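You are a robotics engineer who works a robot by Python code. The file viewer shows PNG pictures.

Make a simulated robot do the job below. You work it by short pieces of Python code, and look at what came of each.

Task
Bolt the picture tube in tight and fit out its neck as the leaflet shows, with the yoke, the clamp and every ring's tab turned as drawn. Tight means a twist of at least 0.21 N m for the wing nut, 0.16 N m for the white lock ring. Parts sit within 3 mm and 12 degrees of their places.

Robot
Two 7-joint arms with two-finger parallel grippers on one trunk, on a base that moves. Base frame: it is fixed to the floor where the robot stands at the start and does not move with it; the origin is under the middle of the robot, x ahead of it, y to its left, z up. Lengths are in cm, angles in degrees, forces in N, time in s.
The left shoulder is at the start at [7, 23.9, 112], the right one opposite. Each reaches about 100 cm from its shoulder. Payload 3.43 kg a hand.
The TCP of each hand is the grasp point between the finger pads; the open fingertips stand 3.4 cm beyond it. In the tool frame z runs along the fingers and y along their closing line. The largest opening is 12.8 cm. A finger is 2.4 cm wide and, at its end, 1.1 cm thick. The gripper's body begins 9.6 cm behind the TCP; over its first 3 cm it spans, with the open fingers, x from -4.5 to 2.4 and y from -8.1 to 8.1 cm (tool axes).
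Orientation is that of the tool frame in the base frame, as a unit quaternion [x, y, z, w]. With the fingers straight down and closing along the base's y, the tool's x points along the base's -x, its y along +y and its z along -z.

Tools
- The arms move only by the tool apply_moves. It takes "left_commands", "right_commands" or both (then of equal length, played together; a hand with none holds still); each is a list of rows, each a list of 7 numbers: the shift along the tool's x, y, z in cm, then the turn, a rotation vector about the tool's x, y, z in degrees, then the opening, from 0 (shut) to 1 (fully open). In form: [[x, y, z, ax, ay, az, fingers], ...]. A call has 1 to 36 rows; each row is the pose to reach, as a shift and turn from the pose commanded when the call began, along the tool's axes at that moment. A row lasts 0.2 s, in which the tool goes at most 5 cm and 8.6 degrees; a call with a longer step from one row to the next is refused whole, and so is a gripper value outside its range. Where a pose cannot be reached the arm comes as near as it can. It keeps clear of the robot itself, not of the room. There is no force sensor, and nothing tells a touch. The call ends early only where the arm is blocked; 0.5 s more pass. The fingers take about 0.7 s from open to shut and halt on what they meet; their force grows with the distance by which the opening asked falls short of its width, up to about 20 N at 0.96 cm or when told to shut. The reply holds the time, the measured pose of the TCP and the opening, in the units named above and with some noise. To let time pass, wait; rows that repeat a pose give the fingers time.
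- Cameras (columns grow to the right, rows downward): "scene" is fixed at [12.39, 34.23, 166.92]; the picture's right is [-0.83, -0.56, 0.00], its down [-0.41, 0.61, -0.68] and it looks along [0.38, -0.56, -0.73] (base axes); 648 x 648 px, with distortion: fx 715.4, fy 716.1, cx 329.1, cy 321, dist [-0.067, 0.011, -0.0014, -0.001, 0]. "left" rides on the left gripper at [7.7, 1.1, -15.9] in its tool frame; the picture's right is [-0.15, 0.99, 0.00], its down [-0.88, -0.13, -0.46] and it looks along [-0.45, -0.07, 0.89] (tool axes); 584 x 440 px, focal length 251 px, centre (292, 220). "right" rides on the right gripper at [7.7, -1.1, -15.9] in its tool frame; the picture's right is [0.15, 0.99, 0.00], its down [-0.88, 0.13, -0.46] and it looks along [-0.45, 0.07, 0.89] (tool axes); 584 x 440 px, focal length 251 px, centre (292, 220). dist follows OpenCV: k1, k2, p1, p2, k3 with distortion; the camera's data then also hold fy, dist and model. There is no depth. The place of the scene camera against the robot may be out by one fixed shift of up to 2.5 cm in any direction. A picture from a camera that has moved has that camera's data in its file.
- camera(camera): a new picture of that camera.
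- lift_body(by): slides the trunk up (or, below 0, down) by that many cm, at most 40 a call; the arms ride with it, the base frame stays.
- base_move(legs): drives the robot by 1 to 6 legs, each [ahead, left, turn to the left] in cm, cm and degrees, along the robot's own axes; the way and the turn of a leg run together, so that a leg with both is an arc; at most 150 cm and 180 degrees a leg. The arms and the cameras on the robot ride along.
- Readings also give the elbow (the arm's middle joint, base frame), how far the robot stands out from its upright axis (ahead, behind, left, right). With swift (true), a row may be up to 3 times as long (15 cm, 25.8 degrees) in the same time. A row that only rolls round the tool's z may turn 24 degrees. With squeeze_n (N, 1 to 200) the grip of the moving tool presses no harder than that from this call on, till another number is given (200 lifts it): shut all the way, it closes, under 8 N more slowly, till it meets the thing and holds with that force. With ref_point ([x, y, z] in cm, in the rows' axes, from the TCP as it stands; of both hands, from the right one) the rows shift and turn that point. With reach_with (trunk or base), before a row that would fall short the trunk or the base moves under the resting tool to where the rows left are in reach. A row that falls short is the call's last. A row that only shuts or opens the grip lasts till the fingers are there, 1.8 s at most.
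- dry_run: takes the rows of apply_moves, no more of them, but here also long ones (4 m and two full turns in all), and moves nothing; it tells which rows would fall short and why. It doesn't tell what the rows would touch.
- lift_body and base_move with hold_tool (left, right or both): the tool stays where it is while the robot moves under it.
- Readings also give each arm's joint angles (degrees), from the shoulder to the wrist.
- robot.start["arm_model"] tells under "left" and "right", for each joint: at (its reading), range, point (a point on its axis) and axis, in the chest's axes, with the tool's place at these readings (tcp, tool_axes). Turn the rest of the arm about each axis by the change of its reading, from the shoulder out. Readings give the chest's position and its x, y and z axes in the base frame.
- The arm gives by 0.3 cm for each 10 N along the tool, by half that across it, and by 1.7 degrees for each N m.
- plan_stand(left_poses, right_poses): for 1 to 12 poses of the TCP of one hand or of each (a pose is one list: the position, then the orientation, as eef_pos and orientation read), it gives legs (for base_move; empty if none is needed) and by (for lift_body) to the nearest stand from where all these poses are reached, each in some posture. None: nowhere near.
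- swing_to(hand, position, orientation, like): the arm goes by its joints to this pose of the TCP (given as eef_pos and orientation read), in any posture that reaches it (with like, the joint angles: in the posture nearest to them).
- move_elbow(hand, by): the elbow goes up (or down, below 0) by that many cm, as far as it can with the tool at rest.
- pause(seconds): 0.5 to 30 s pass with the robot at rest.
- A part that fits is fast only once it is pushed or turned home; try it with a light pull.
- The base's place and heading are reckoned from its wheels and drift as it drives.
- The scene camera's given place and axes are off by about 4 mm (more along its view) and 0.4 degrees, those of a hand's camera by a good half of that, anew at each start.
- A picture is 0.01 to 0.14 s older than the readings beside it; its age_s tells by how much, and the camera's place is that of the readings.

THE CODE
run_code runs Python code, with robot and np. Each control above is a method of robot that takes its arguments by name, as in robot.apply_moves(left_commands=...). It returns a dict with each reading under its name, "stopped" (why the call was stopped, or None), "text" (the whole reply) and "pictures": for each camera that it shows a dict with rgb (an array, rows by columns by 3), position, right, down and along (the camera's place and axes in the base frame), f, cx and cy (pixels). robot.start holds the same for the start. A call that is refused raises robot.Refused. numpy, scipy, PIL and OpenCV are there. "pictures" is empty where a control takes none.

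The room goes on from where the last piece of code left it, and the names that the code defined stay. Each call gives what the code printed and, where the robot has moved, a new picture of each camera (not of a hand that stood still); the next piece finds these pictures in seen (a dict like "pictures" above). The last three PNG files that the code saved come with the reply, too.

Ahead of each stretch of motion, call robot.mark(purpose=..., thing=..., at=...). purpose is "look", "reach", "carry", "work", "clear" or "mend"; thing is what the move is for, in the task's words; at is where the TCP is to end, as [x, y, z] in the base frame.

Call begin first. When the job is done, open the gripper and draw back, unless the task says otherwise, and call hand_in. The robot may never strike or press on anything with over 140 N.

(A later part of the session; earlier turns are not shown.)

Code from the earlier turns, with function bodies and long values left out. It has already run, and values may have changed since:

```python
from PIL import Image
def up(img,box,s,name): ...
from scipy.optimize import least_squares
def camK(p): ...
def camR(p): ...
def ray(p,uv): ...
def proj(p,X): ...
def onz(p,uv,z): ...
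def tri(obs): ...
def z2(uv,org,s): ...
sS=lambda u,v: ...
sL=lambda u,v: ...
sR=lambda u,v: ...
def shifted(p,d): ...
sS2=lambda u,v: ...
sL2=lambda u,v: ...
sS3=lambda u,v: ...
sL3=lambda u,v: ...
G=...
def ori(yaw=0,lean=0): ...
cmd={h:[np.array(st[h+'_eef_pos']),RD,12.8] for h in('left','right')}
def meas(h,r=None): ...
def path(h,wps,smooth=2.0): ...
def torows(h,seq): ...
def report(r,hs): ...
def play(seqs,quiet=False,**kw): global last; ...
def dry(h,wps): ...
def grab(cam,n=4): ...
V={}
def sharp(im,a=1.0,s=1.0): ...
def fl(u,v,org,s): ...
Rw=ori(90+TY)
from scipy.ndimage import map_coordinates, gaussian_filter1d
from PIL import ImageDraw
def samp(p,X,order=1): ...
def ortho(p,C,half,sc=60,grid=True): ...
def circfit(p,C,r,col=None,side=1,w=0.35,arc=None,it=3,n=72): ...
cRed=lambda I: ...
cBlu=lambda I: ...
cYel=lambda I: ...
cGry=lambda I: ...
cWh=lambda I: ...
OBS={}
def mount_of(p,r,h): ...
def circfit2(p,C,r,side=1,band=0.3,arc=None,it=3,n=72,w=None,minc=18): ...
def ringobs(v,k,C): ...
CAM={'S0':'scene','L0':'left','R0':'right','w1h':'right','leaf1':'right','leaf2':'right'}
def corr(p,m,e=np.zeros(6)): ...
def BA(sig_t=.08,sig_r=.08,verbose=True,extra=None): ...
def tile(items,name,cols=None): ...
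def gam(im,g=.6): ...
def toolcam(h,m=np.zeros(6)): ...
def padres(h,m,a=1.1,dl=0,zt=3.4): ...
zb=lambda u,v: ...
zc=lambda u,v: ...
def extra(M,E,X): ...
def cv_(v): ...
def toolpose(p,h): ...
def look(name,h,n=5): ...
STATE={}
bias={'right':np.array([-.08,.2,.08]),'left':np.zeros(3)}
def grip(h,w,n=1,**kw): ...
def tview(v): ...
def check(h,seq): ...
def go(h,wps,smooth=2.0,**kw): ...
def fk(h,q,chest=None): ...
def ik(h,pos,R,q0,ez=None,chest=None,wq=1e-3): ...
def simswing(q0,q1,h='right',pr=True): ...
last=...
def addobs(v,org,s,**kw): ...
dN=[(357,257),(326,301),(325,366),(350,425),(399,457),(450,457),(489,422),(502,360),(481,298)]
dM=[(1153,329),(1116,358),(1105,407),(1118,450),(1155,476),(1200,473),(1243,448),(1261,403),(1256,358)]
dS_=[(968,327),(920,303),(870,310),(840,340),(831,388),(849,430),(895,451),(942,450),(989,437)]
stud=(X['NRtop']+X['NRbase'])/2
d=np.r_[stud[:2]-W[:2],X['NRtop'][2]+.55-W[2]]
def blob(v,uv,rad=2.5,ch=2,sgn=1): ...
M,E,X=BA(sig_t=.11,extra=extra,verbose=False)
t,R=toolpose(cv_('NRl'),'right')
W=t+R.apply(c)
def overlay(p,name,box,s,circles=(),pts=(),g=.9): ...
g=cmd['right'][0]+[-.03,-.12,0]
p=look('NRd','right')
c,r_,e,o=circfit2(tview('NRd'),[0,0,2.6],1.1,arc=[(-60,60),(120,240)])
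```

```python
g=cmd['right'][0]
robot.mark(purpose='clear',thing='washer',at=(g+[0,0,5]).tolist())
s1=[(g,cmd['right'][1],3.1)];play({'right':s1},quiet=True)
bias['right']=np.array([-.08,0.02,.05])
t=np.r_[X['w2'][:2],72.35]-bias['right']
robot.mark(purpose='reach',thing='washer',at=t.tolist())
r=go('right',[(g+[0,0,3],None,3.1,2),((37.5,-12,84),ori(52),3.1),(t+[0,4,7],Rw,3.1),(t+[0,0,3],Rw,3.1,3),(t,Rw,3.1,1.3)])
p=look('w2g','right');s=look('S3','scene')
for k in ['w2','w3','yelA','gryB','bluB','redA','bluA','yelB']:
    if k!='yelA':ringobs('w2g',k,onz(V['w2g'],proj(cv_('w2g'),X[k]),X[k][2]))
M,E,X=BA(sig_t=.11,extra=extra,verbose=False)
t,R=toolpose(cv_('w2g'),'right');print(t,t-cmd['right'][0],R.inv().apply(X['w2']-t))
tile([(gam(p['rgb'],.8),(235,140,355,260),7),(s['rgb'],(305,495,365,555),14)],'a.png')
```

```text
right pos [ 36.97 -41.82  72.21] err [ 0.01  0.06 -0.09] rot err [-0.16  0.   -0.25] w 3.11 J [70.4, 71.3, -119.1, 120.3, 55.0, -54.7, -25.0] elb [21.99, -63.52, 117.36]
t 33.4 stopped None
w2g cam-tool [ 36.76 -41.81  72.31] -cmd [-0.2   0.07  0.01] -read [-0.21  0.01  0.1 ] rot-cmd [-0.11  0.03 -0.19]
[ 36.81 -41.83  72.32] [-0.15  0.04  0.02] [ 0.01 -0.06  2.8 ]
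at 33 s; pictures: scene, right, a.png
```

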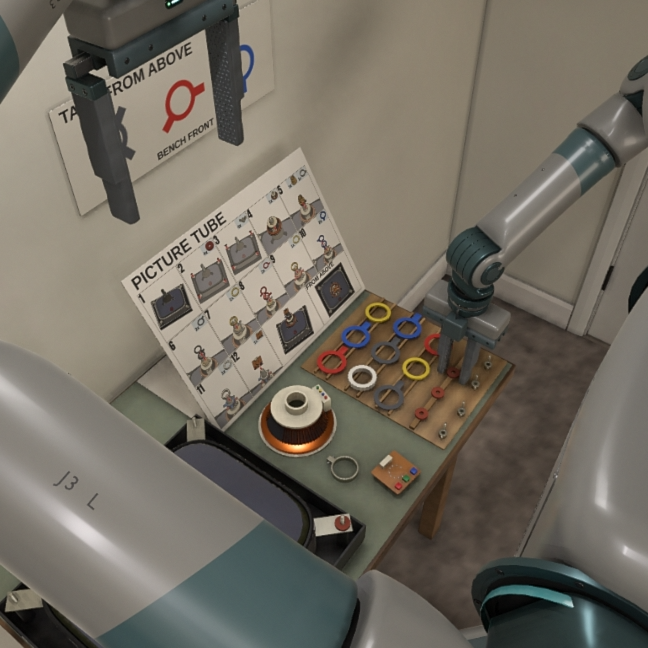

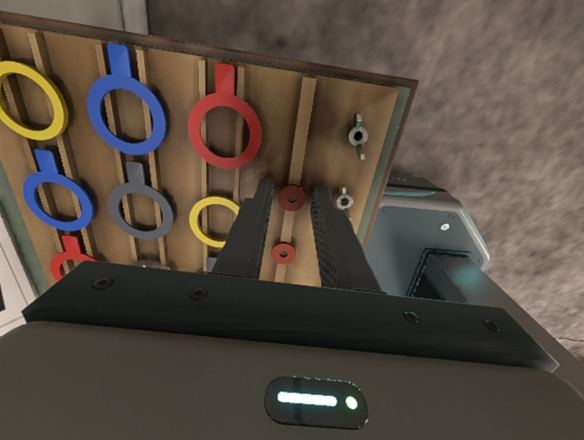

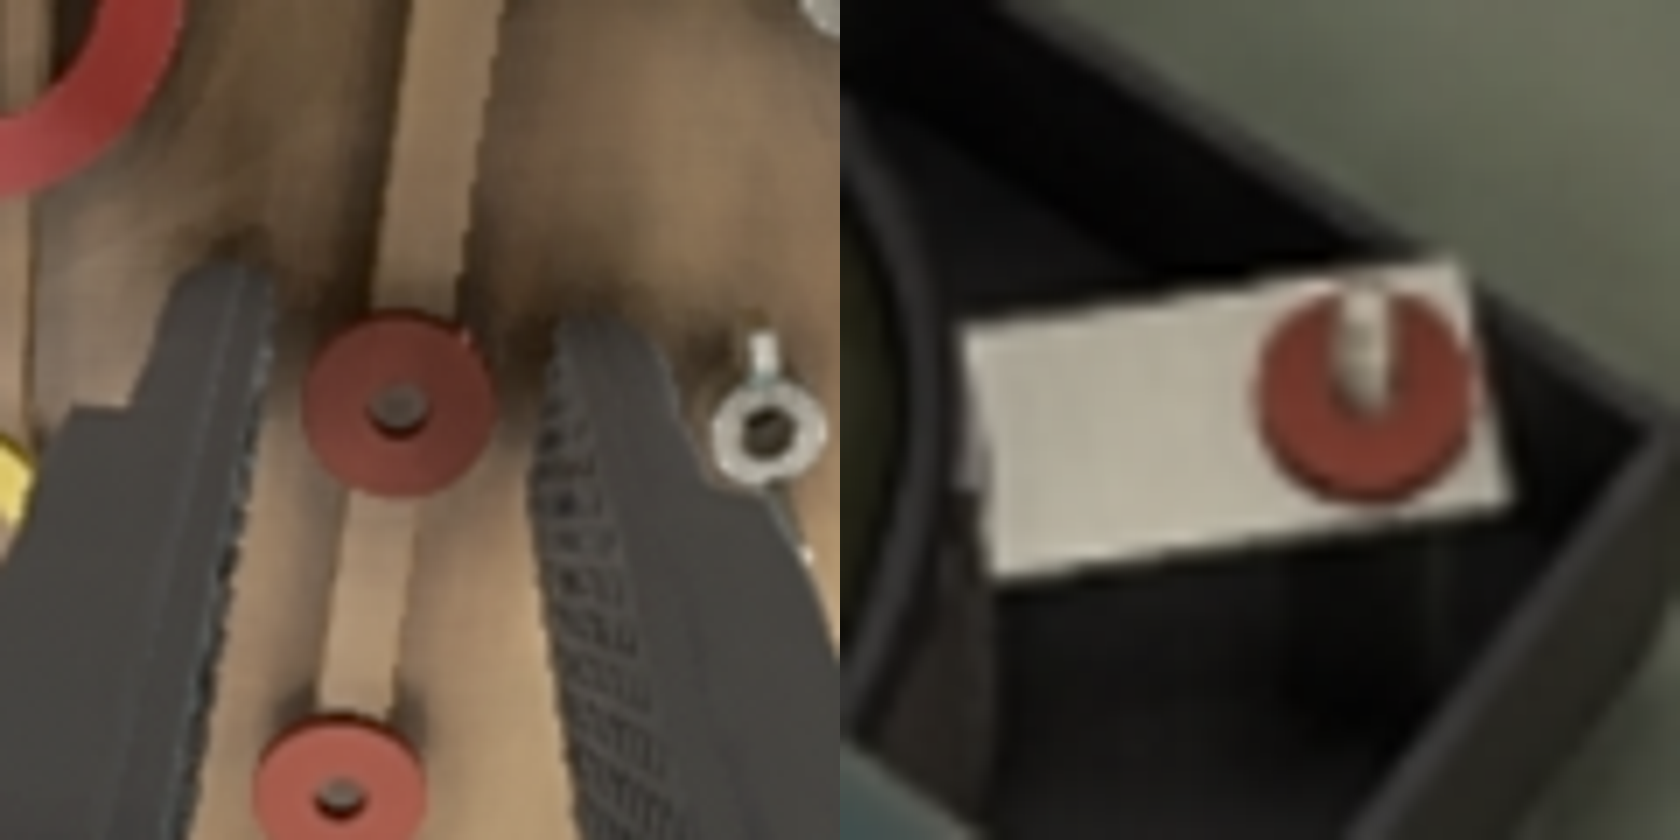

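```python
zW=2.8
r=grip('right',0)
FR=onz(cv_('S0'),G['studFR_top'][0],77.1);print(FR,onz(cv_('L0'),G['studFR_top'][1],77.1))
FR=np.array([62.85,-6.35,77.1])
g=cmd['right'][0];t=FR+[0,0,zW+4.6]-bias['right']
robot.mark(purpose='carry',thing='washer',at=(FR+[0,0,1.7]).tolist())
r=go('right',[(g+[0,0,3],Rw,0,1.5),(g+[5,7,11],Rw,0),(t+[-4,-5,1],Rw,0),(t,Rw,0,3)])
p=look('FRh','right')
tile([(gam(p['rgb'],.9),(245,120,345,230),10)],'a.png')
tile([(gam(V['S3']['rgb'],1.0),(170,400,225,455),14),(gam(V['L0b']['rgb'],1.2),(258,150,313,205),14)],'b.png')
```

```text
right pos [ 36.98 -41.82  72.17] err [ 0.02  0.06 -0.13] rot err [-0.16  0.17 -0.25] w 2.1 J [70.4, 71.3, -119.1, 120.2, 55.1, -54.6, -25.1] elb [21.99, -63.52, 117.36]
t 33.9 stopped None
[63.11 -6.42 77.1 ] [62.72 -6.16 77.1 ]
right pos [62.91 -6.39 84.38] err [-0.02 -0.02 -0.07] rot err [ 0.16 -0.17  0.23] w 2.1 J [83.6, 19.6, -104.8, 87.6, 84.1, -72.8, -18.0] elb [47.89, -35.24, 118.73]
t 37.7 stopped None
FRh cam-tool [62.69 -6.54 84.41] -cmd [-0.24 -0.17 -0.04] -read [-0.22 -0.15  0.03] rot-cmd [ 0.01 -0.04  0.11]
at 38 s; pictures: scene, right, a.png, b.png
```

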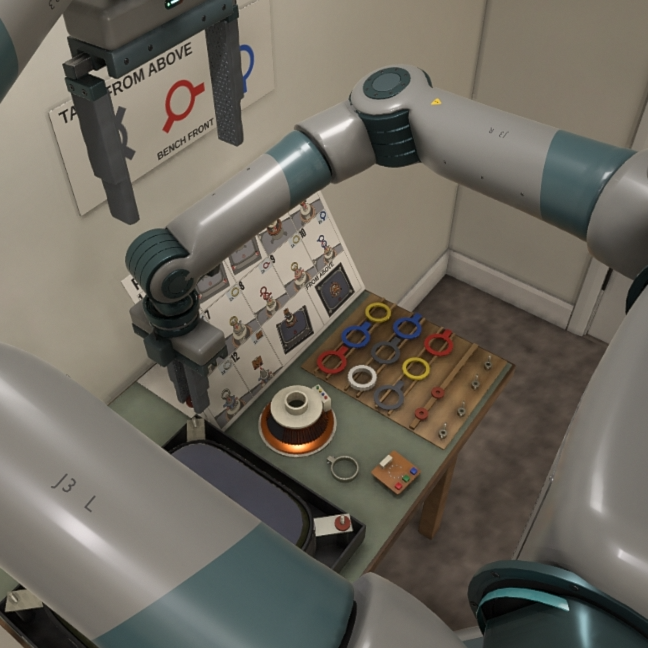

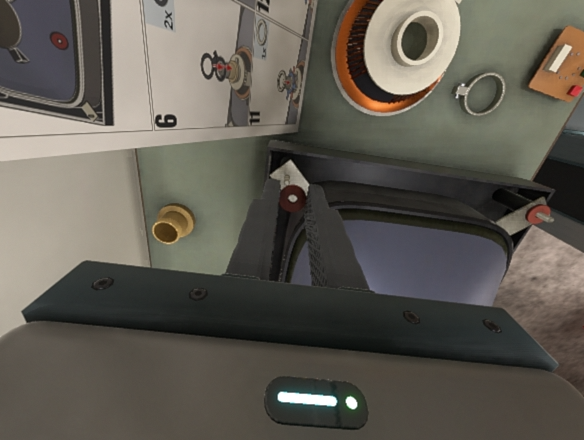

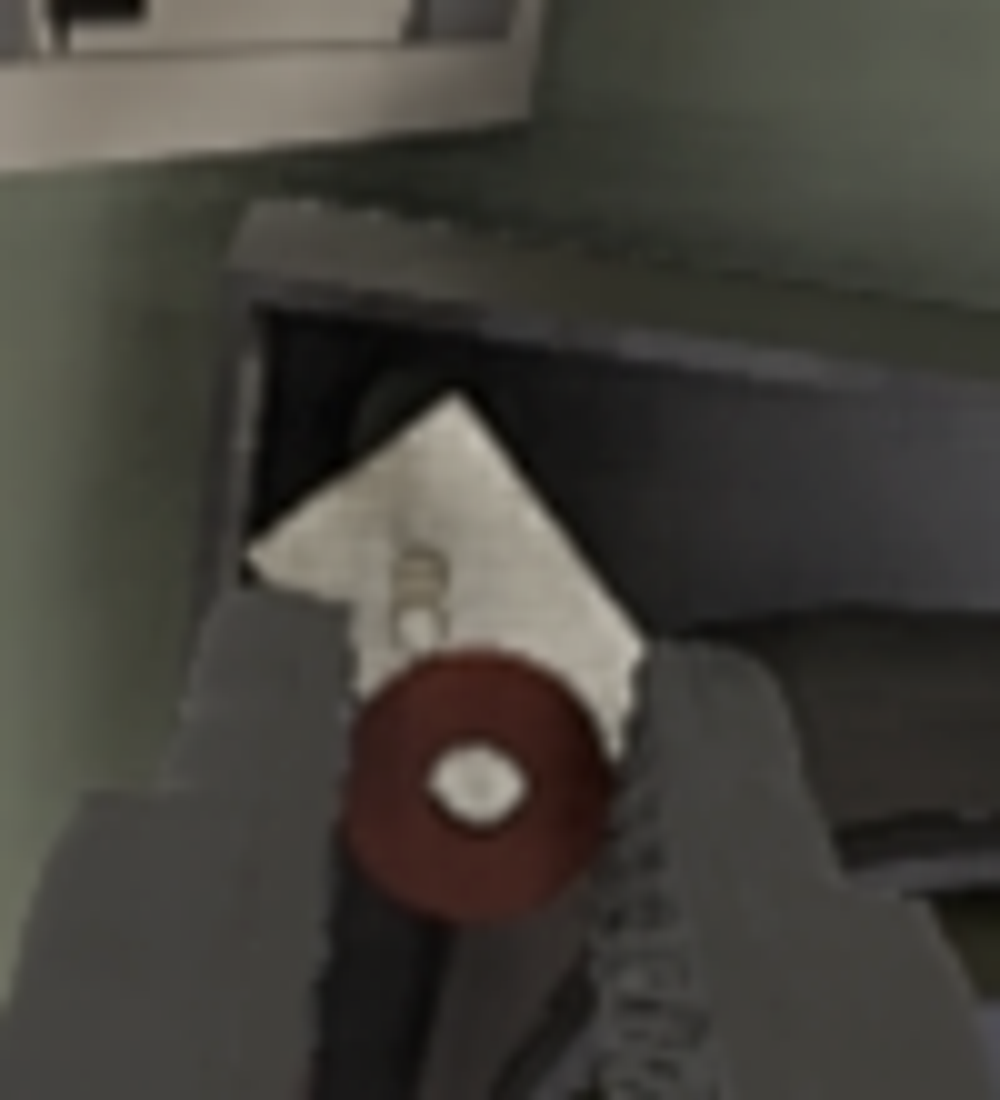

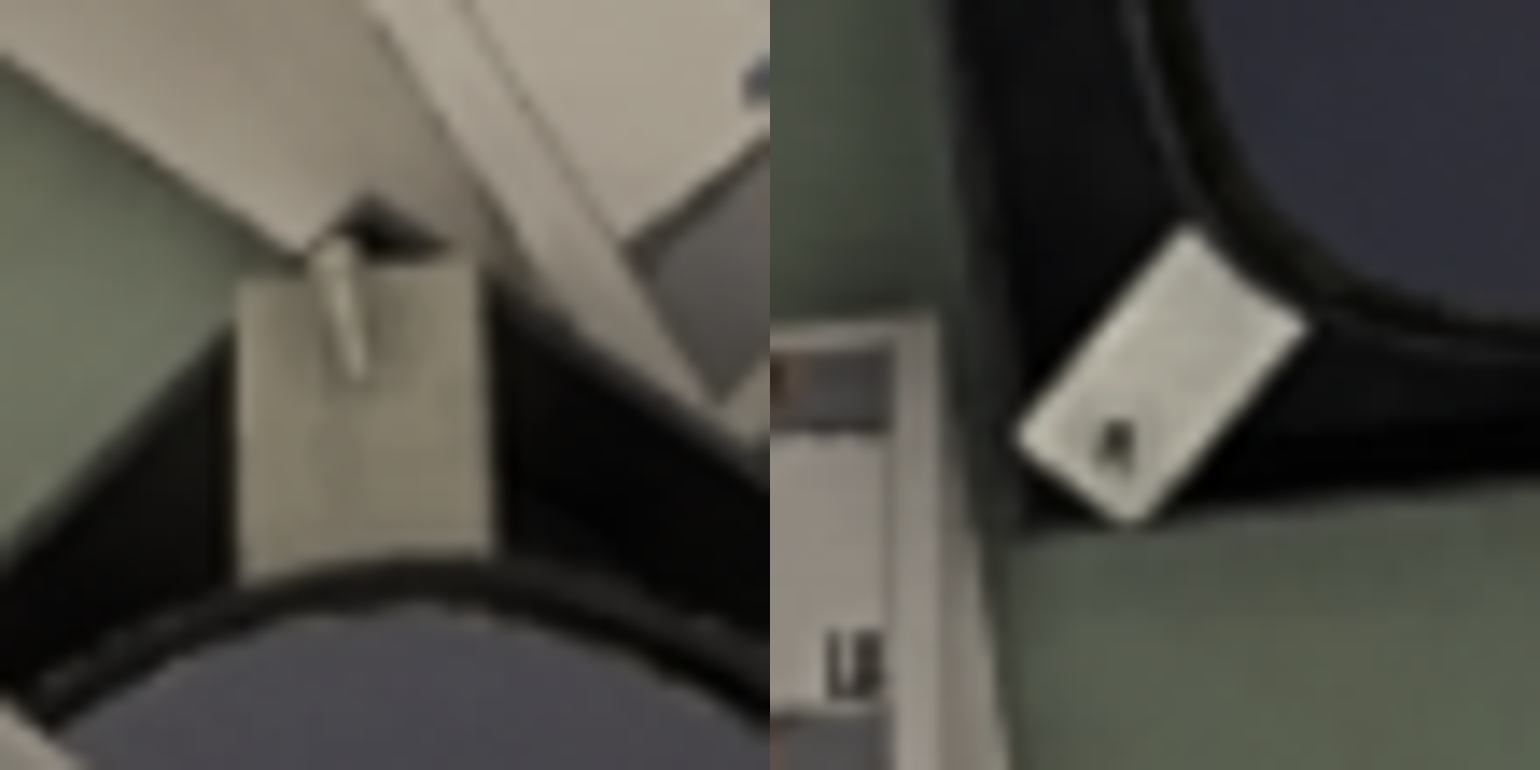

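```python
addobs('FRh',(245,120),10,FRa=(457,392),FRb=(244,553),FRtop=(420,628),FRbase=(420,574))
addobs('S0',(170,400),14,FRa=(483,255),FRb=(237,282),FRtop=(333,255),FRbase=(356,365))
addobs('L0',(258,150),14,FRa=(241,440),FRb=(358,532))
tile([(V['FRh']['rgb'],(320,0,584,130),6)],'a.png')
tile([(V['FRh']['rgb'],(140,190,210,260),10),(V['S0']['rgb'],(60,415,120,475),12),(V['FRh']['rgb'],(500,185,570,255),10),(V['L0b']['rgb'],(305,200,345,240),17)],'b.png',2)
tile([(V['NRh']['rgb'],(20,85,180,220),5),(V['S3']['rgb'],(250,370,350,465),7),(V['mid1']['rgb'],(100,195,220,280),6),(V['L0b']['rgb'],(195,110,265,175),10)],'c.png',2)
```

```text
at 38 s; pictures: a.png, b.png, c.png
```

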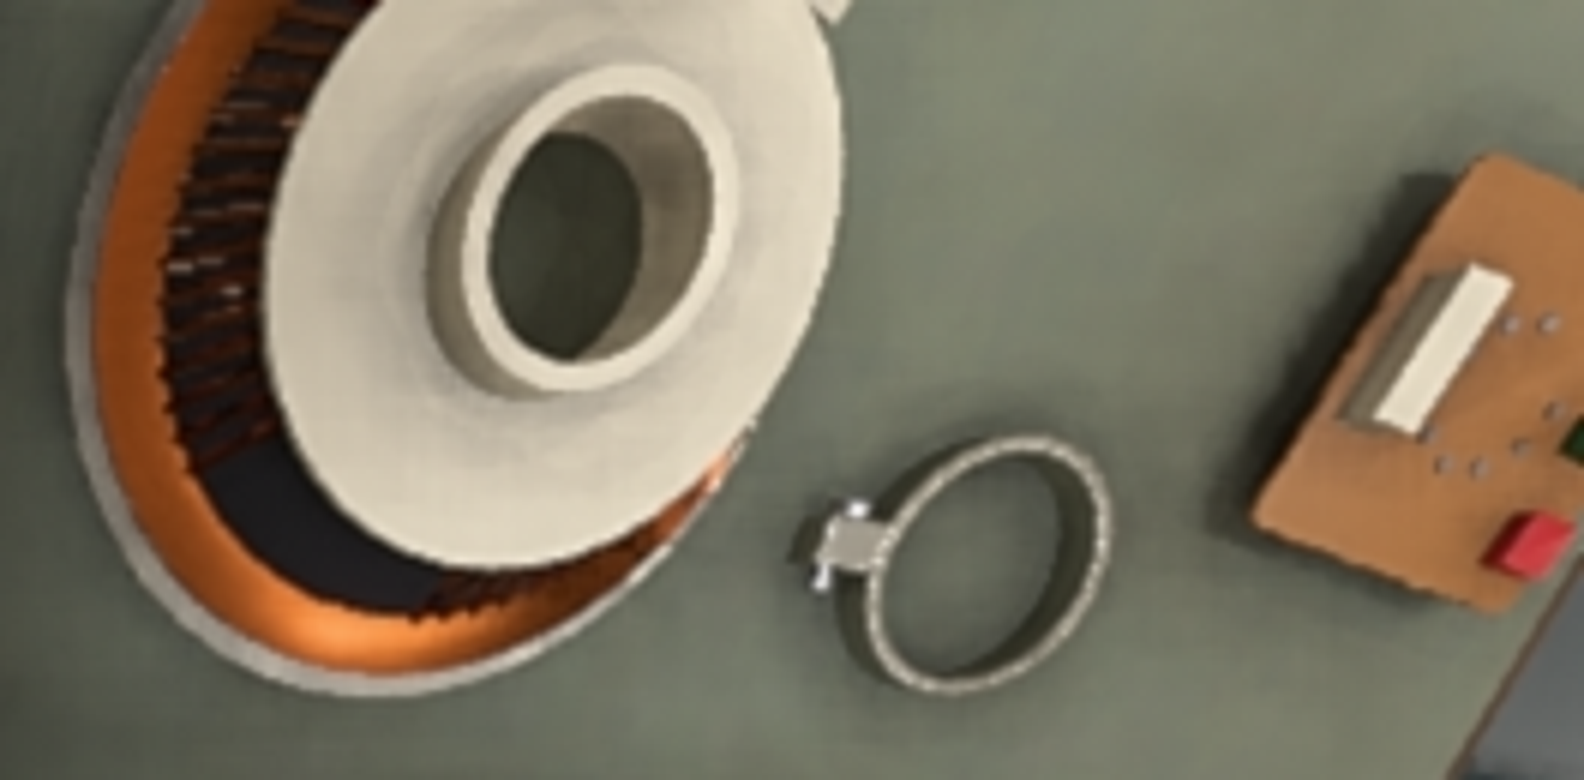

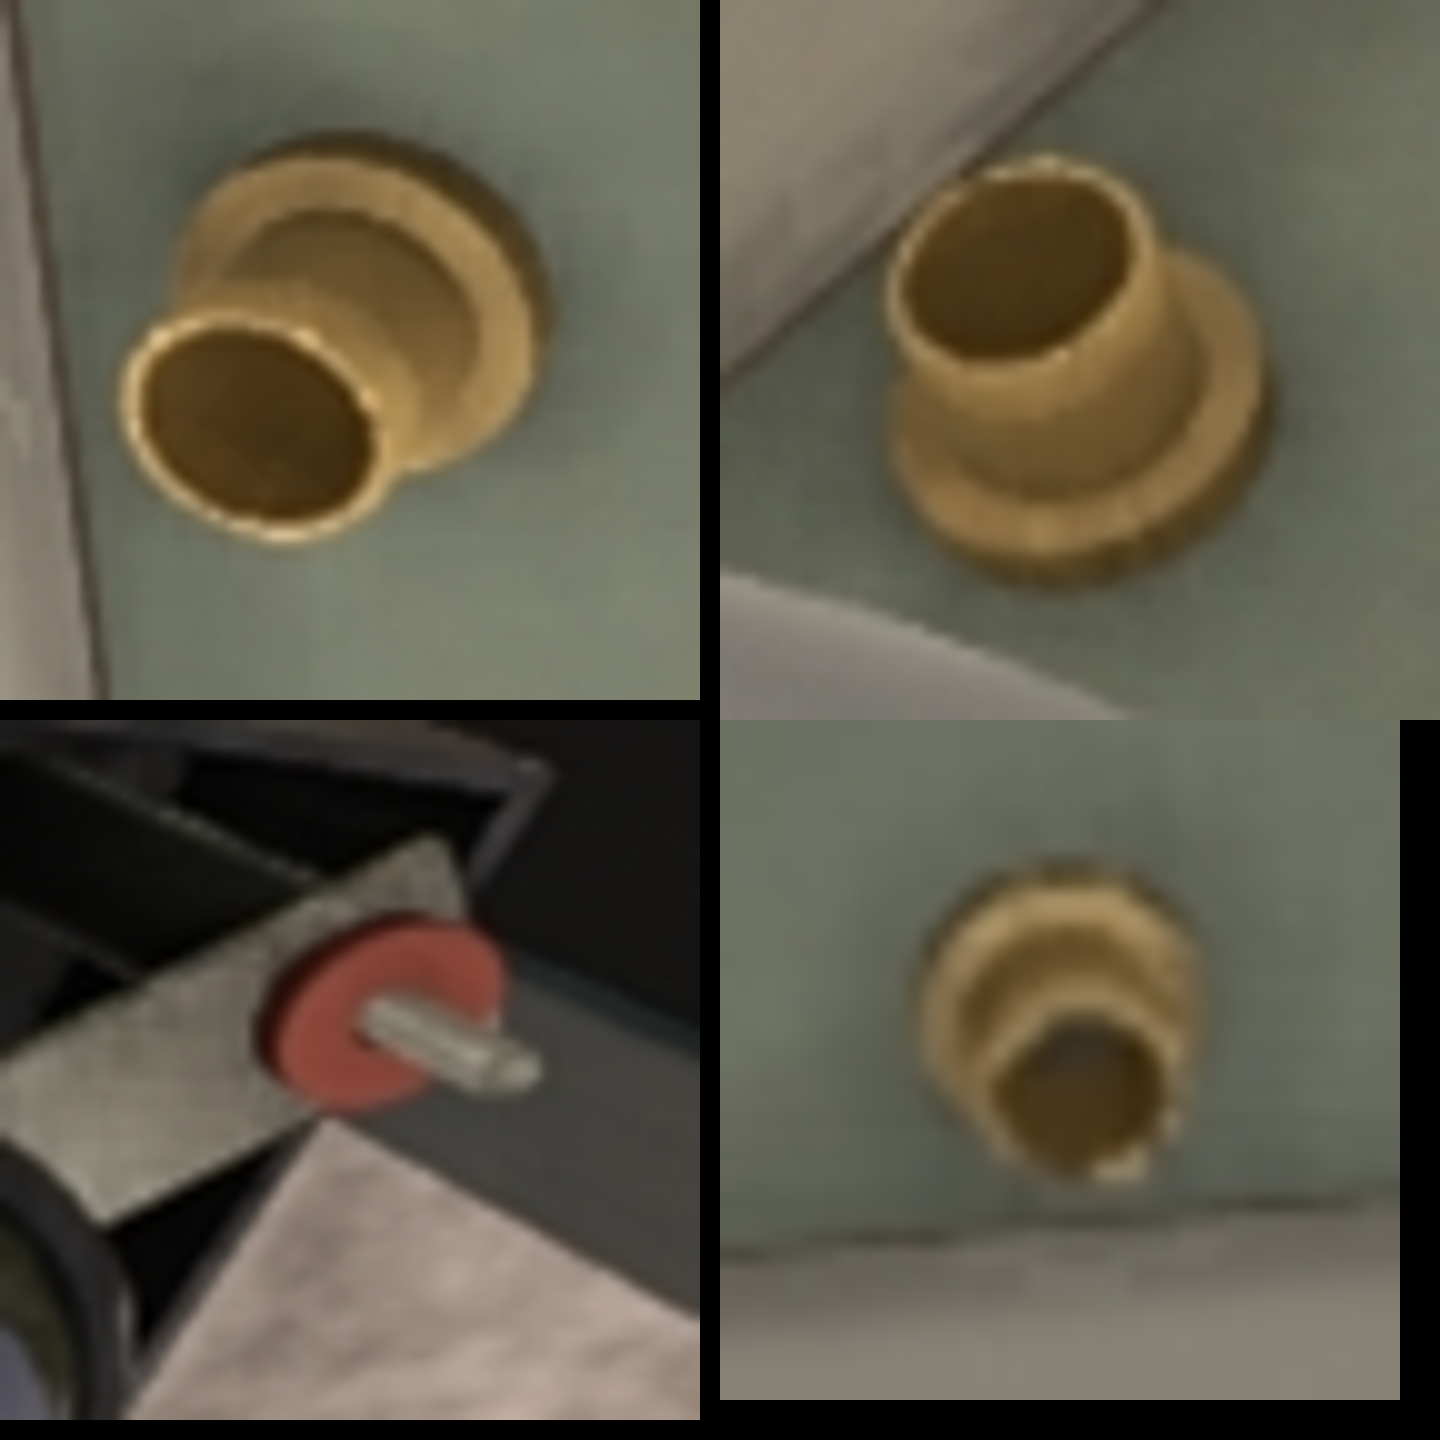

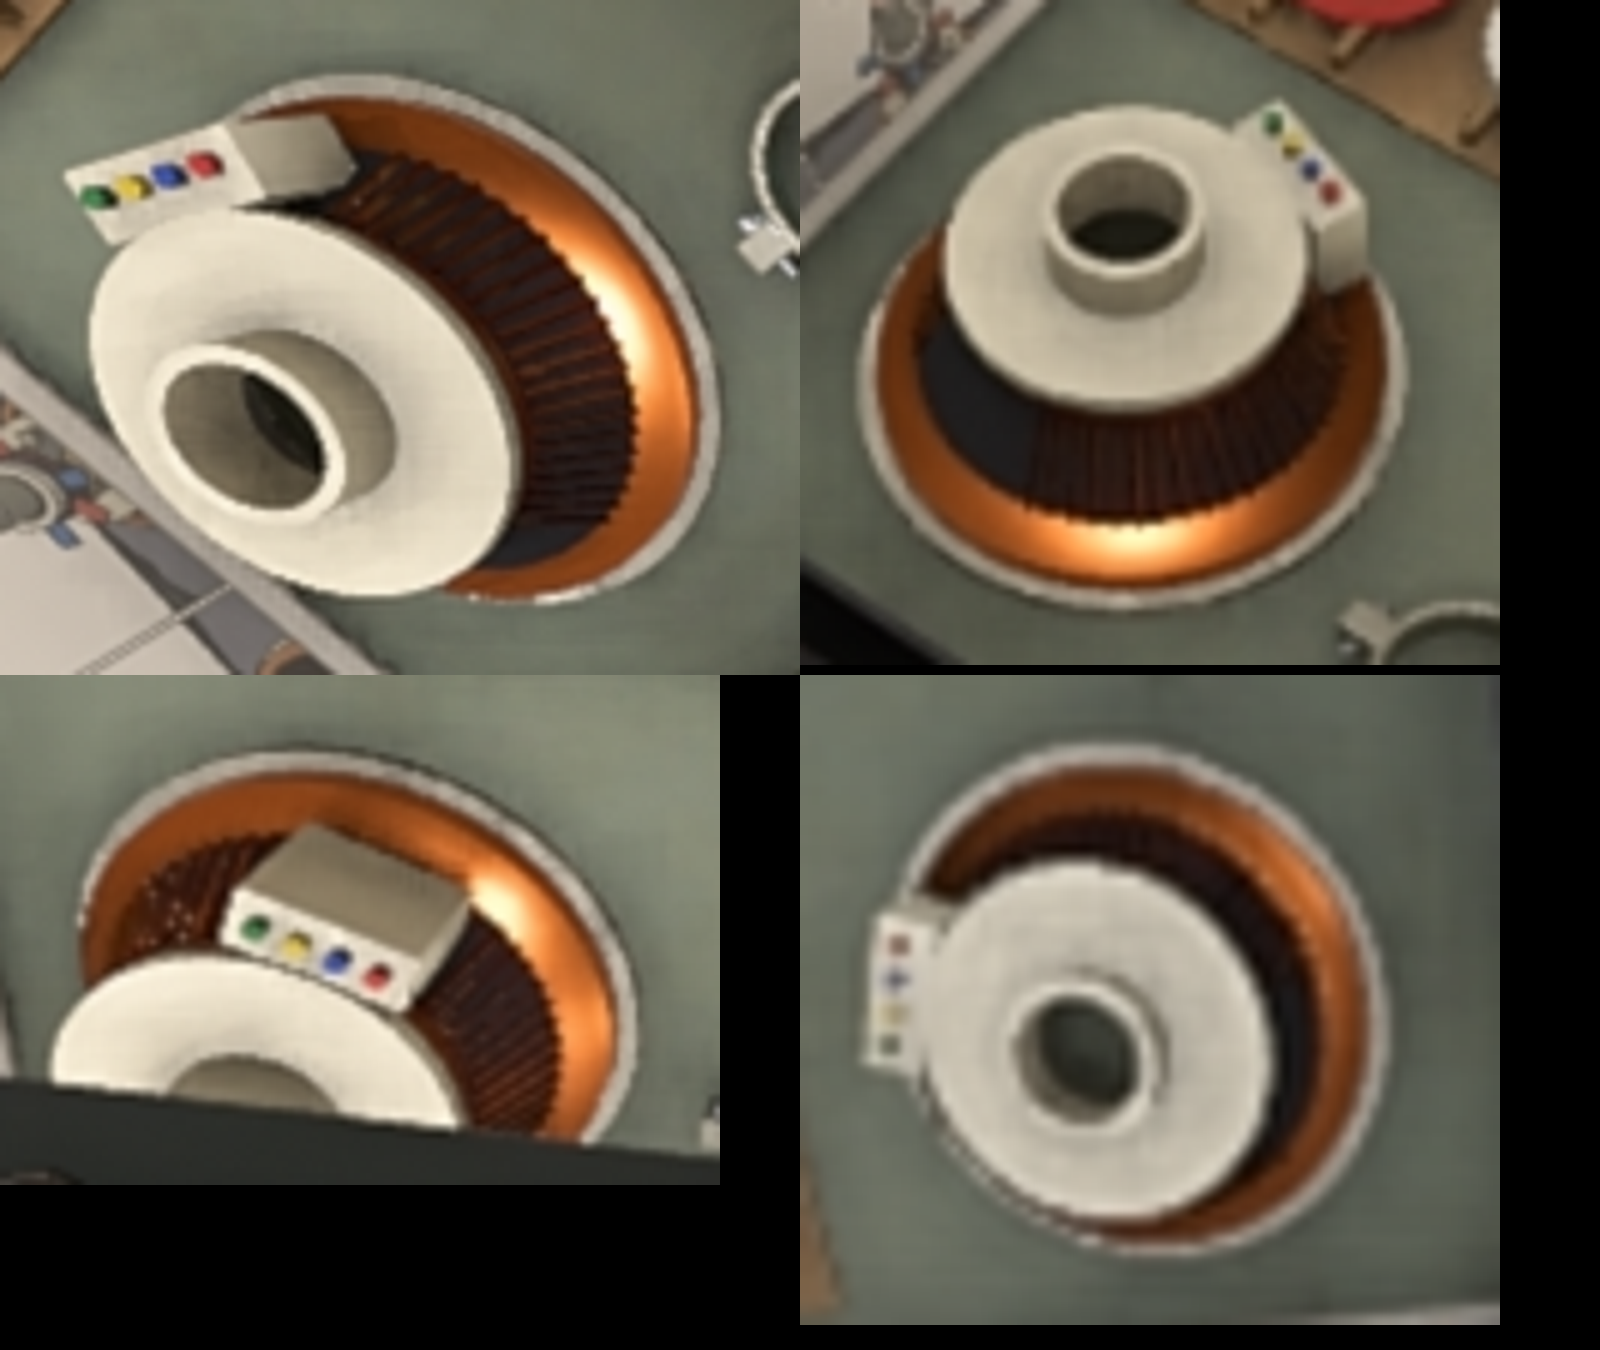

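```python
def ridgefit(p,C,r,w=.4,it=3,n=72,arc=None,sgn=1,ch=lambda I:I.mean(-1)):
    C=np.array(C,float)
    th=np.radians(np.linspace(0,360,n,endpoint=False)) if arc is None else np.radians(np.concatenate([np.arange(a,b,360/n) for a,b in arc]))
    U=np.c_[np.cos(th),np.sin(th),0*th]
    for k in range(it):
        s=np.linspace(-w,w,41);I=sgn*gaussian_filter1d(ch(samp(p,C+U[:,None,:]*(r+s)[None,:,None],3)),2.5,axis=1)
        j=np.argmax(I[:,1:-1],1)+1;ii=np.arange(len(j));a,b,c=I[ii,j-1],I[ii,j],I[ii,j+1]
        Ed=C+U*(r+s[j]+np.clip(.5*(a-c)/(a-2*b+c-1e-9),-1,1)*(s[1]-s[0]))[:,None]
        f=least_squares(lambda x:np.linalg.norm(Ed[:,:2]-x[:2],axis=1)-x[2],[C[0],C[1],r],loss='cauchy',f_scale=.025);C[:2]=f.x[:2];r=f.x[2]
    return C,r,np.median(np.abs(f.fun))
lum=lambda I:I.mean(-1)
def fitobs(k,views,C0,r0,how,init={}):
    for v in views:
        p=cv_(v);C=onz(p,init[v],C0[2]) if v in init else np.array(C0,float)
        o=ridgefit(p,C,r0) if how=='ridge' else circfit(p,C,r0,lum,how,w=.3)
        OBS[v,k]=proj(p,o[0]);print(k,v,o[0],'r %.2f e %.3f'%o[1:3])
fitobs('clamp',['S0','NRh','NRl','FRh','L0','R0'],[42.3,-15.9,69.0],2.0,'ridge')
fitobs('ycol',['S0','NRh','NRl','FRh','L0'],[53.3,-18.96,74.9],1.5,-1,{'NRh':z2((245,437),(20,85),5),'FRh':z2((600,228),(320,0),6),'S0':z2((323,209),(250,370),7),'L0':z2((283,385),(195,110),10)})
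fitobs('btop',['S0','FRh','L0'],[77.6,3.6,72.0],1.5,-1,{'FRh':z2((258,424),(140,190),10),'S0':z2((297,269),(60,415),12),'L0':z2((358,372),(305,200),17)})
addobs('FRh',(500,185),10,NRa=(433,112),NRtop=(513,347))
addobs('FRh',(320,0),6,dot0=(1548,323),dot1=(1512,324),dot4=(1443,464),dot5=(1479,467),dot6=(1520,448),dot7=(1553,411))
M,E,X=BA(sig_t=.11,extra=extra,verbose=False)
for k in X:
    if ('FRh',k) in OBS:print(k,X[k],[(v,(proj(cv_(v),X[k])-OBS[v,k]).round(1).tolist()) for v in V if (v,k) in OBS])
print(M)
t,R=toolpose(cv_('FRh'),'right');print(t,t-cmd['right'][0])
c,r_,e,o=circfit2(tview('FRh'),[0,0,zW],1.1,arc=[(-60,60),(120,240)]);print(c,r_,e,o)
print('washer',t+R.apply(c))
```

```text
clamp S0 [ 42.36 -16.    69.  ] r 2.01 e 0.009
clamp NRh [ 42.34 -15.97  69.  ] r 2.01 e 0.006
clamp NRl [ 42.33 -15.97  69.  ] r 2.01 e 0.005
clamp FRh [ 42.38 -15.92  69.  ] r 2.01 e 0.012
clamp L0 [ 42.32 -15.96  69.  ] r 2.01 e 0.015
clamp R0 [ 42.38 -15.93  69.  ] r 2.01 e 0.022
ycol S0 [ 53.43 -18.97  74.9 ] r 1.49 e 0.008
ycol NRh [ 53.43 -18.94  74.9 ] r 1.49 e 0.009
ycol NRl [ 53.41 -18.93  74.9 ] r 1.49 e 0.011
ycol FRh [ 53.52 -18.92  74.9 ] r 1.50 e 0.005
ycol L0 [ 53.49 -18.93  74.9 ] r 1.46 e 0.019
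btop S0 [77.92  3.6  72.  ] r 1.45 e 0.016
btop FRh [77.9   3.68 72.  ] r 1.45 e 0.012
btop L0 [77.82  3.76 72.  ] r 1.40 e 0.023
FRa [63.07 -8.13 75.12] [('S0', [-0.1, -0.1]), ('L0', [0.3, -0.3]), ('FRh', [0.0, -0.1])]
FRb [65.05 -6.3  75.2 ] [('S0', [-0.2, -0.1]), ('L0', [0.4, -0.3]), ('FRh', [0.1, -0.1])]
FRbase [63.26 -6.23 75.11] [('S0', [-0.0, -0.0]), ('FRh', [0.0, -0.0])]
FRtop [63.24 -6.31 77.08] [('S0', [0.2, 0.0]), ('FRh', [-0.1, 0.1])]
NRa [35.89 -6.93 74.99] [('S0', [0.1, 0.6]), ('L0', [1.0, 0.2]), ('mid2', [-0.4, -0.2]), ('NRh', [-0.2, -0.0]), ('NRl', [-0.0, -0.1]), ('FRh', [0.2, 0.8])]
NRtop [35.89 -5.19 77.  ] [('S0', [-0.1, 0.2]), ('L0', [-0.2, 0.0]), ('mid2', [-0.7, -0.2]), ('FRh', [0.1, 0.4])]
btop [78.02  3.73 71.96] [('S0', [0.0, 0.1]), ('L0', [-0.1, 0.5]), ('FRh', [0.1, 0.0])]
clamp [ 42.37 -15.98  68.91] [('S0', [-0.0, 0.2]), ('L0', [-0.0, 0.2]), ('R0', [-0.2, -0.1]), ('NRh', [0.0, 0.1]), ('NRl', [0.0, 0.2]), ('FRh', [0.2, -0.4])]
dot0 [ 35.03 -20.54  69.5 ] [('S0', [-0.0, -0.1]), ('mid2', [-0.2, -0.4]), ('NRh', [0.1, 0.1]), ('NRl', [0.2, 0.4]), ('FRh', [0.3, -0.4])]
dot1 [ 35.67 -20.46  69.52] [('S0', [0.2, 0.3]), ('mid2', [-0.0, 0.0]), ('NRh', [-0.1, 0.2]), ('NRl', [0.1, 0.1]), ('FRh', [0.1, -0.4])]
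dot4 [ 36.04 -18.72  69.72] [('S0', [-0.1, -0.5]), ('mid2', [0.7, 0.1]), ('NRh', [0.2, 0.1]), ('NRl', [0.0, -0.1]), ('FRh', [-0.1, -4.7])]
dot5 [ 35.48 -18.29  70.  ] [('S0', [0.2, -1.2]), ('mid2', [1.6, 1.0]), ('NRh', [0.2, -0.1]), ('NRl', [-0.3, -0.1]), ('FRh', [-0.9, 0.1])]
dot6 [ 34.87 -18.34  69.8 ] [('S0', [-0.0, -0.5]), ('mid2', [0.6, 0.2]), ('NRh', [0.0, -0.4]), ('NRl', [-0.1, -0.3]), ('FRh', [-3.8, 3.5])]
dot7 [ 34.33 -18.71  69.74] [('S0', [0.3, -0.3]), ('mid2', [0.6, 0.2]), ('NRh', [-0.1, -0.1]), ('NRl', [-0.1, -0.3]), ('FRh', [-2.8, 6.3])]
ycol [ 53.52 -18.98  74.8 ] [('S0', [-0.1, 0.1]), ('L0', [-0.1, 0.0]), ('NRh', [0.0, 0.0]), ('NRl', [0.0, -0.0]), ('FRh', [0.0, -0.0])]
{'scene': array([ 0.3 ,  0.11,  0.51,  0.16, -0.01,  0.01]), 'left': array([-0.05, -0.34, -0.33,  0.13, -0.  , -0.22]), 'right': array([ 0.07,  0.16,  0.48,  0.06, -0.01, -0.01])}
[62.72 -6.58 84.45] [-0.21 -0.21  0.  ]
[0.02 0.01 2.8 ] 1.1364214054064024 0.010630540801996657 0.9583333333333334
washer [62.72 -6.6  81.65]
at 38 s; pictures: none, as the robot has not moved
```

```python
del OBS['FRh','dot4']
addobs('FRh',(320,0),6,dot5=(1443,464),dot6=(1479,467),dot7=(1520,448),dot8=(1553,411))
M,E,X=BA(sig_t=.11,extra=extra,verbose=False)
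for k in ['FRa','FRb','FRtop','FRbase','NRtop','NRa','NRb','clamp','ycol','btop']:print(k,X[k])
t,R=toolpose(cv_('FRh'),'right');print(t,t-cmd['right'][0])
W=t+R.apply(c);stud=(X['FRtop']*2+X['FRbase'])/3
d=np.r_[stud[:2]-W[:2],X['FRtop'][2]+.5-W[2]];print(d)
g=cmd['right'][0]+d
r=go('right',[(g,None,0,1.5)],smooth=1)
p=look('FRl','right')
tile([(gam(p['rgb'],.8),(260,160,325,230),16)],'a.png')
```

```text
FRa [63.04 -8.12 75.16]
FRb [65.02 -6.29 75.25]
FRtop [63.21 -6.31 77.13]
FRbase [63.22 -6.22 75.16]
NRtop [35.87 -5.19 77.07]
NRa [35.89 -6.94 75.08]
NRb [34.02 -5.   75.2 ]
clamp [ 42.34 -15.96  68.99]
ycol [ 53.49 -18.97  74.83]
btop [77.95  3.71 72.01]
[62.7  -6.56 84.48] [-0.23 -0.19  0.03]
[ 0.52  0.3  -4.05]
right pos [63.47 -6.07 80.41] err [ 0.02 -0.    0.01] rot err [0.   0.   0.23] w 2.1 J [80.0, 17.9, -105.3, 83.0, 82.0, -70.6, -19.9] elb [47.98, -33.86, 115.69]
t 39.0 stopped None
FRl cam-tool [63.19 -6.03 80.37] -cmd [-0.26  0.04 -0.03] -read [-0.28  0.04 -0.04] rot-cmd [-0.08 -0.07  0.13]
at 39 s; pictures: scene, right, a.png
```

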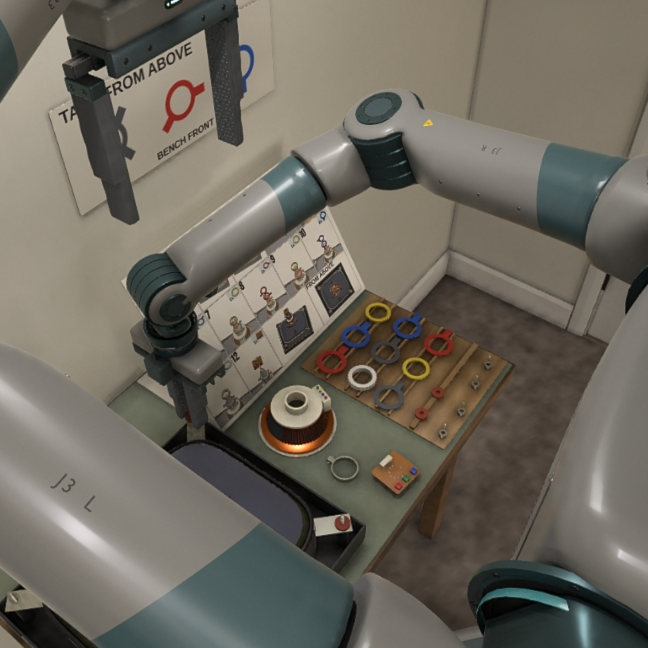

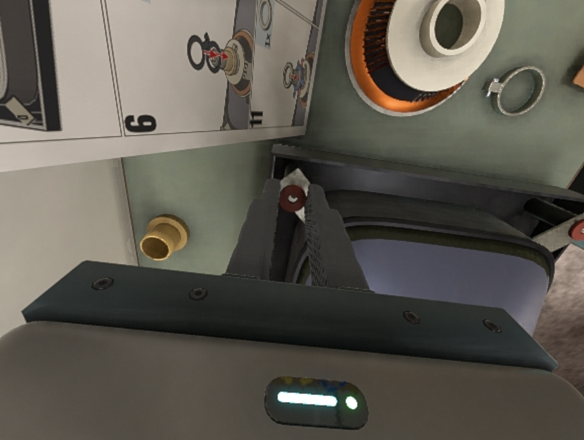

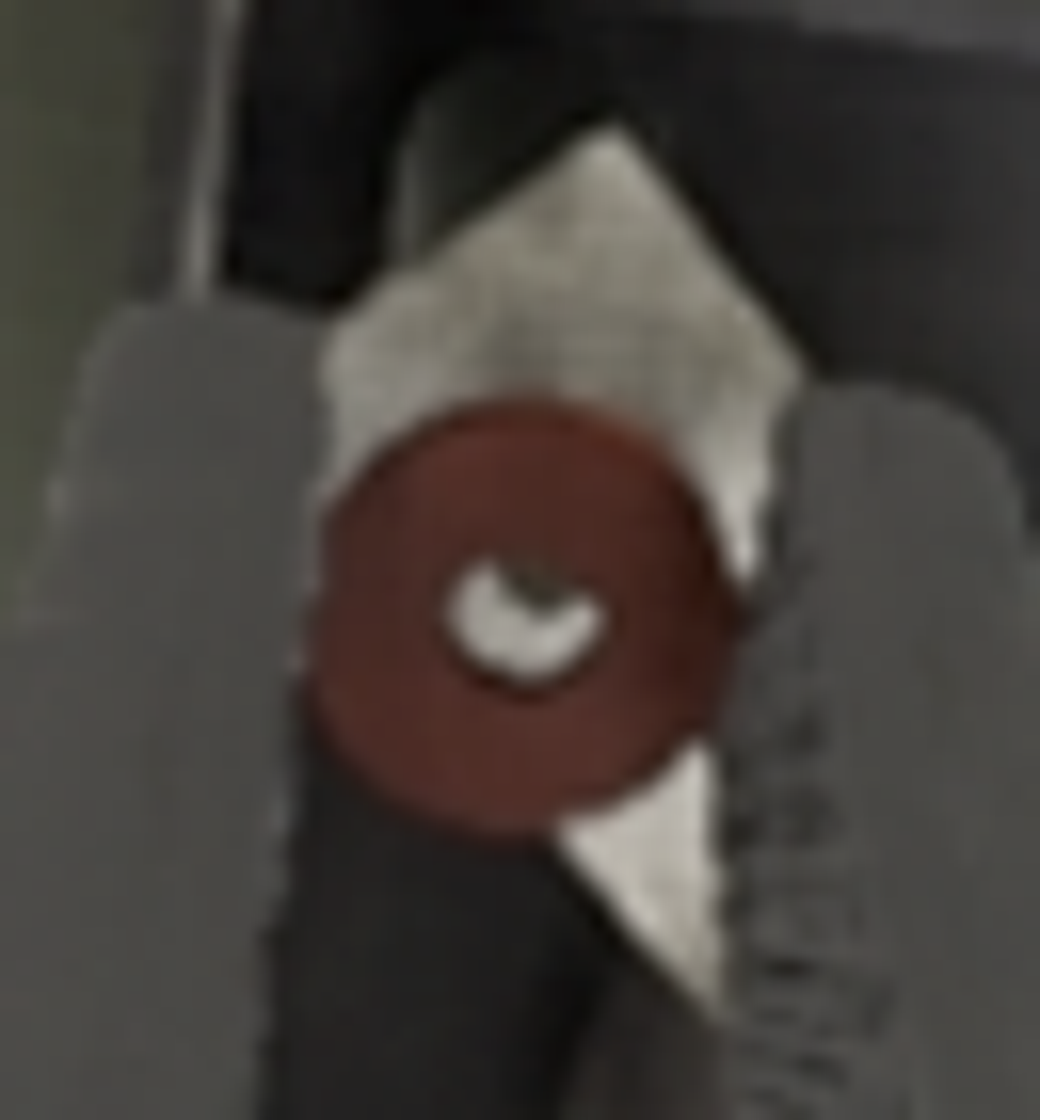

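```python
def locate(v,sig_t=.12,sig_r=.08,pr=True):
    ks=[k for k in X if (v,k) in OBS];h=CAM[v]
    def res(e): return np.r_[((proj(corr(V[v],M[h],e),[X[k] for k in ks])-np.array([OBS[v,k] for k in ks]).squeeze())/.25).ravel(),e/([sig_t]*3+[sig_r]*3)]
    f=least_squares(res,np.zeros(6),loss='soft_l1');E[v]=f.x
    t,R=toolpose(cv_(v),h)
    if pr:print(v,'tool',t,'-cmd',t-STATE[v][1][0],'E',f.x,dict(zip(ks,(f.fun[:-6].reshape(-1,2)*.25).round(1).tolist())))
    return t,R
addobs('FRl',(260,160),16,FRa=(613,116))
fitobs('clamp',['FRl'],X['clamp'],2.0,'ridge');fitobs('btop',['FRl'],X['btop'],1.45,-1)
t,R=locate('FRl')
c,r_,e,o=circfit2(tview('FRl'),[0,0,zW],1.1,arc=[(-60,60),(120,240)]);W=t+R.apply(c);print(c,W,X['FRtop'])
overlay(cv_('FRl'),'a.png',(270,175,315,220),22,[(X['FRtop'],.26,'lime'),(W+[0,0,.17],.36,'cyan'),(W-[0,0,.17],.36,'yellow')],g=.6);
```

```text
clamp FRl [ 42.3  -15.77  68.99] r 2.00 e 0.011
btop FRl [77.75  3.82 72.01] r 1.46 e 0.011
FRl tool [63.32 -6.21 80.48] -cmd [-0.13 -0.15  0.08] E [-0.1  -0.12 -0.19  0.01 -0.02  0.  ] {'FRa': [-0.0, -0.0], 'btop': [-0.0, 0.0], 'clamp': [0.0, 0.0]}
[ 0.04 -0.01  2.8 ] [63.34 -6.26 77.68] [63.21 -6.31 77.13]
at 39 s; pictures: a.png
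```

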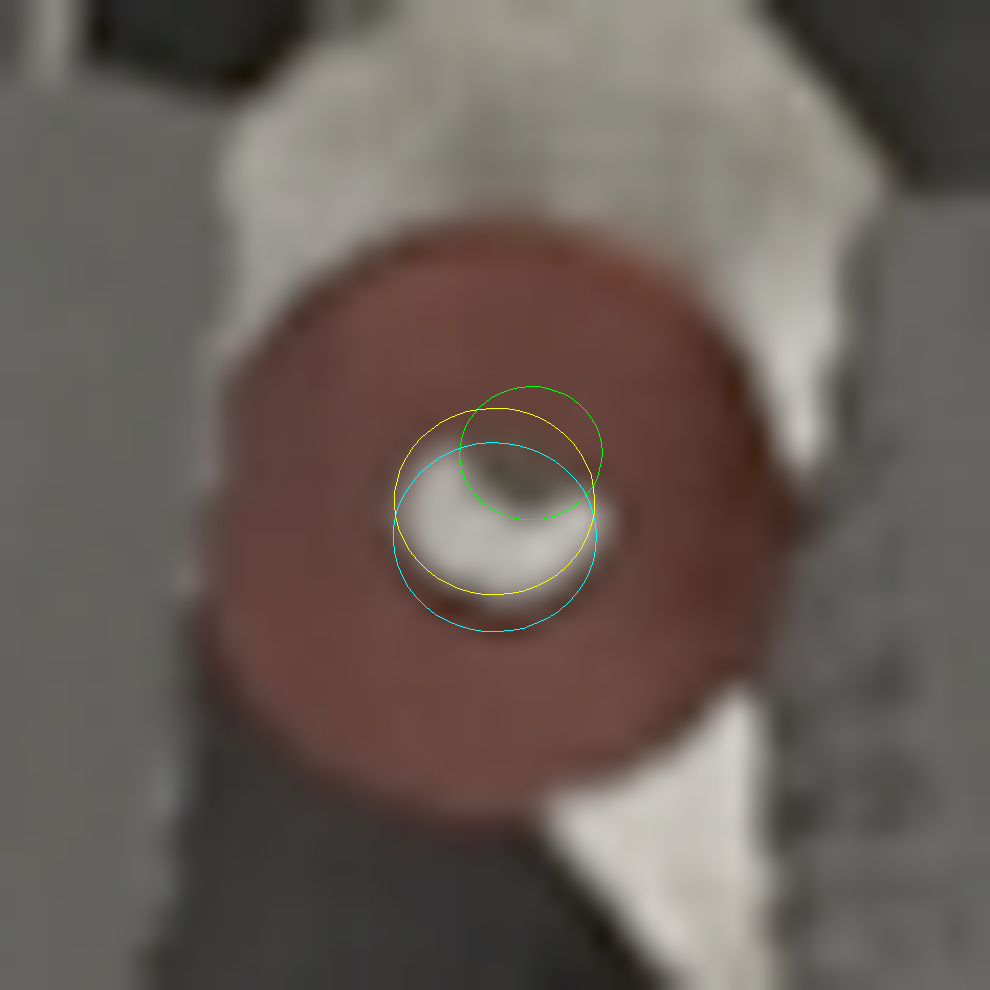

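```python
g=cmd['right'][0]+[-.11,-.04,0]
r=go('right',[(g+[0,0,-.1],None,0,.12),(g+[0,0,-1.62],None,0,.45)],smooth=1)
p=look('FRd','right')
c,r_,e,o=circfit2(tview('FRd'),[0,0,zW],1.1,arc=[(-60,60),(120,240)]);print(c,r_,e)
tile([(gam(p['rgb'],.7),(262,165,322,230),12)],'a.png')
```

```text
right pos [63.28 -6.08 78.78] err [-0.06  0.03 -0.  ] rot err [0.   0.   0.23] w 2.1 J [78.6, 17.4, -105.6, 81.8, 81.0, -69.7, -20.2] elb [47.94, -33.9, 114.53]
t 40.6 stopped None
FRd cam-tool [63.25 -6.09 78.87] -cmd [-0.09  0.01  0.09] -read [-0.03 -0.01  0.09] rot-cmd [-0.08 -0.08  0.23]
[ 0.05 -0.03  2.8 ] 1.1444083985586044 0.010121859146991263
at 41 s; pictures: scene, right, a.png
```

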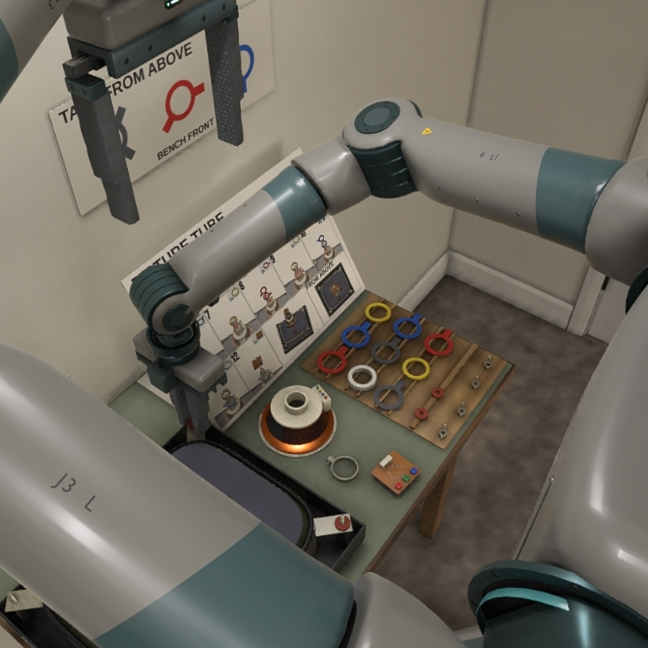

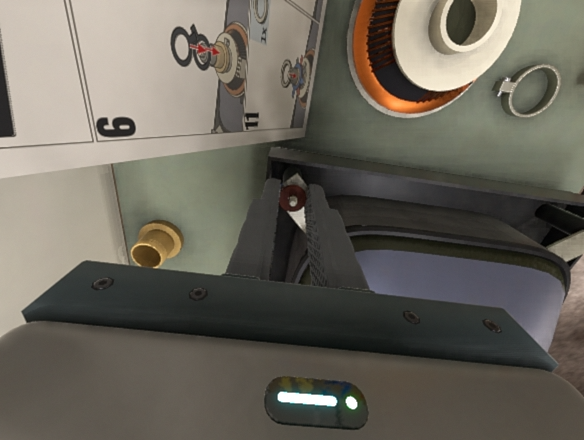

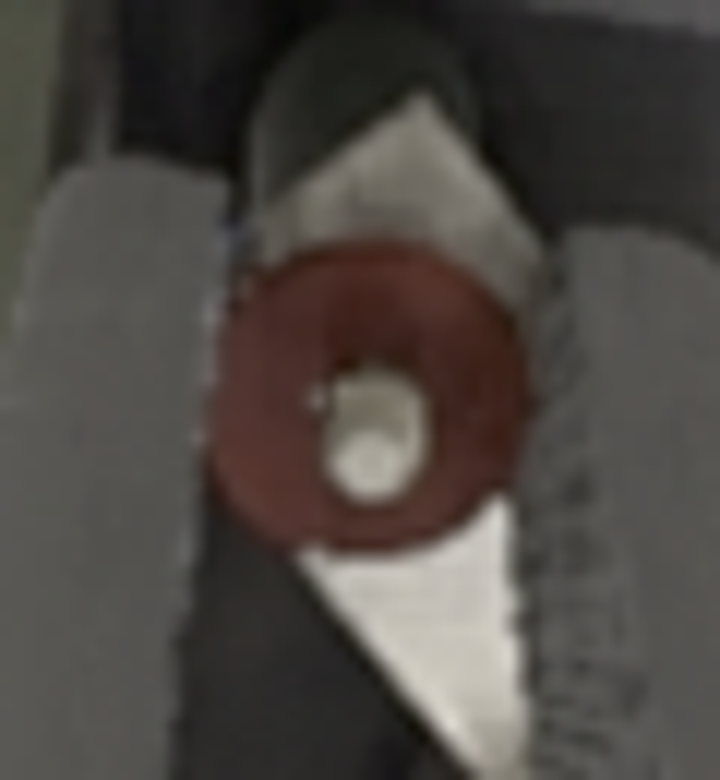

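```python
g=cmd['right'][0]
robot.mark(purpose='clear',thing='washer',at=[50,-55,92])
grip('right',3.1,quiet=True)
r=go('right',[(g+[0,0,3],None,3.1,2),((59,-14,86),None,3.1),((50,-55,92),ori(95),3.1)])
look('S4','scene')
t=np.r_[X['w4'][:2],77.5]
wps=[((42,-20,100),ori(50),3.1),(t+[0,1,5],Rw,3.1),(t,Rw,3.1,3)]
dry('left',wps)
q1,e,el=ik('left',t,Rw,last['left_joint angles']);print(q1,e,el)
tile([(V['S4']['rgb'],(170,400,225,455),12)],'a.png')
```

```text
right pos [ 49.99 -55.04  91.89] err [-0.01 -0.04 -0.11] rot err [ 0.01 -0.16  0.03] w 3.08 J [92.6, 78.9, -106.2, 103.0, 87.3, -76.4, -70.7] elb [18.49, -65.6, 123.84]
t 44.9 stopped None
18 left hand would fall short: row 16, 17, 18 (row 16: the arm would meet the robot's body; short by 2.9 cm and 2.0 degrees; no clear posture reaches the last pose from here; it does with the base -7.1 cm ahead and -7.1 to the left; it does with the tool turned by [-11.0, -10.0, 0.0] degrees about the base axes; with reach_with the robot looks for a place from which the rows are in reach)
[  52.59  -23.    -89.99   72.75 -127.4    91.82    2.05] 1.320220559702303 [ 37.39   4.22 101.01]
at 45 s; pictures: scene, right, a.png
```

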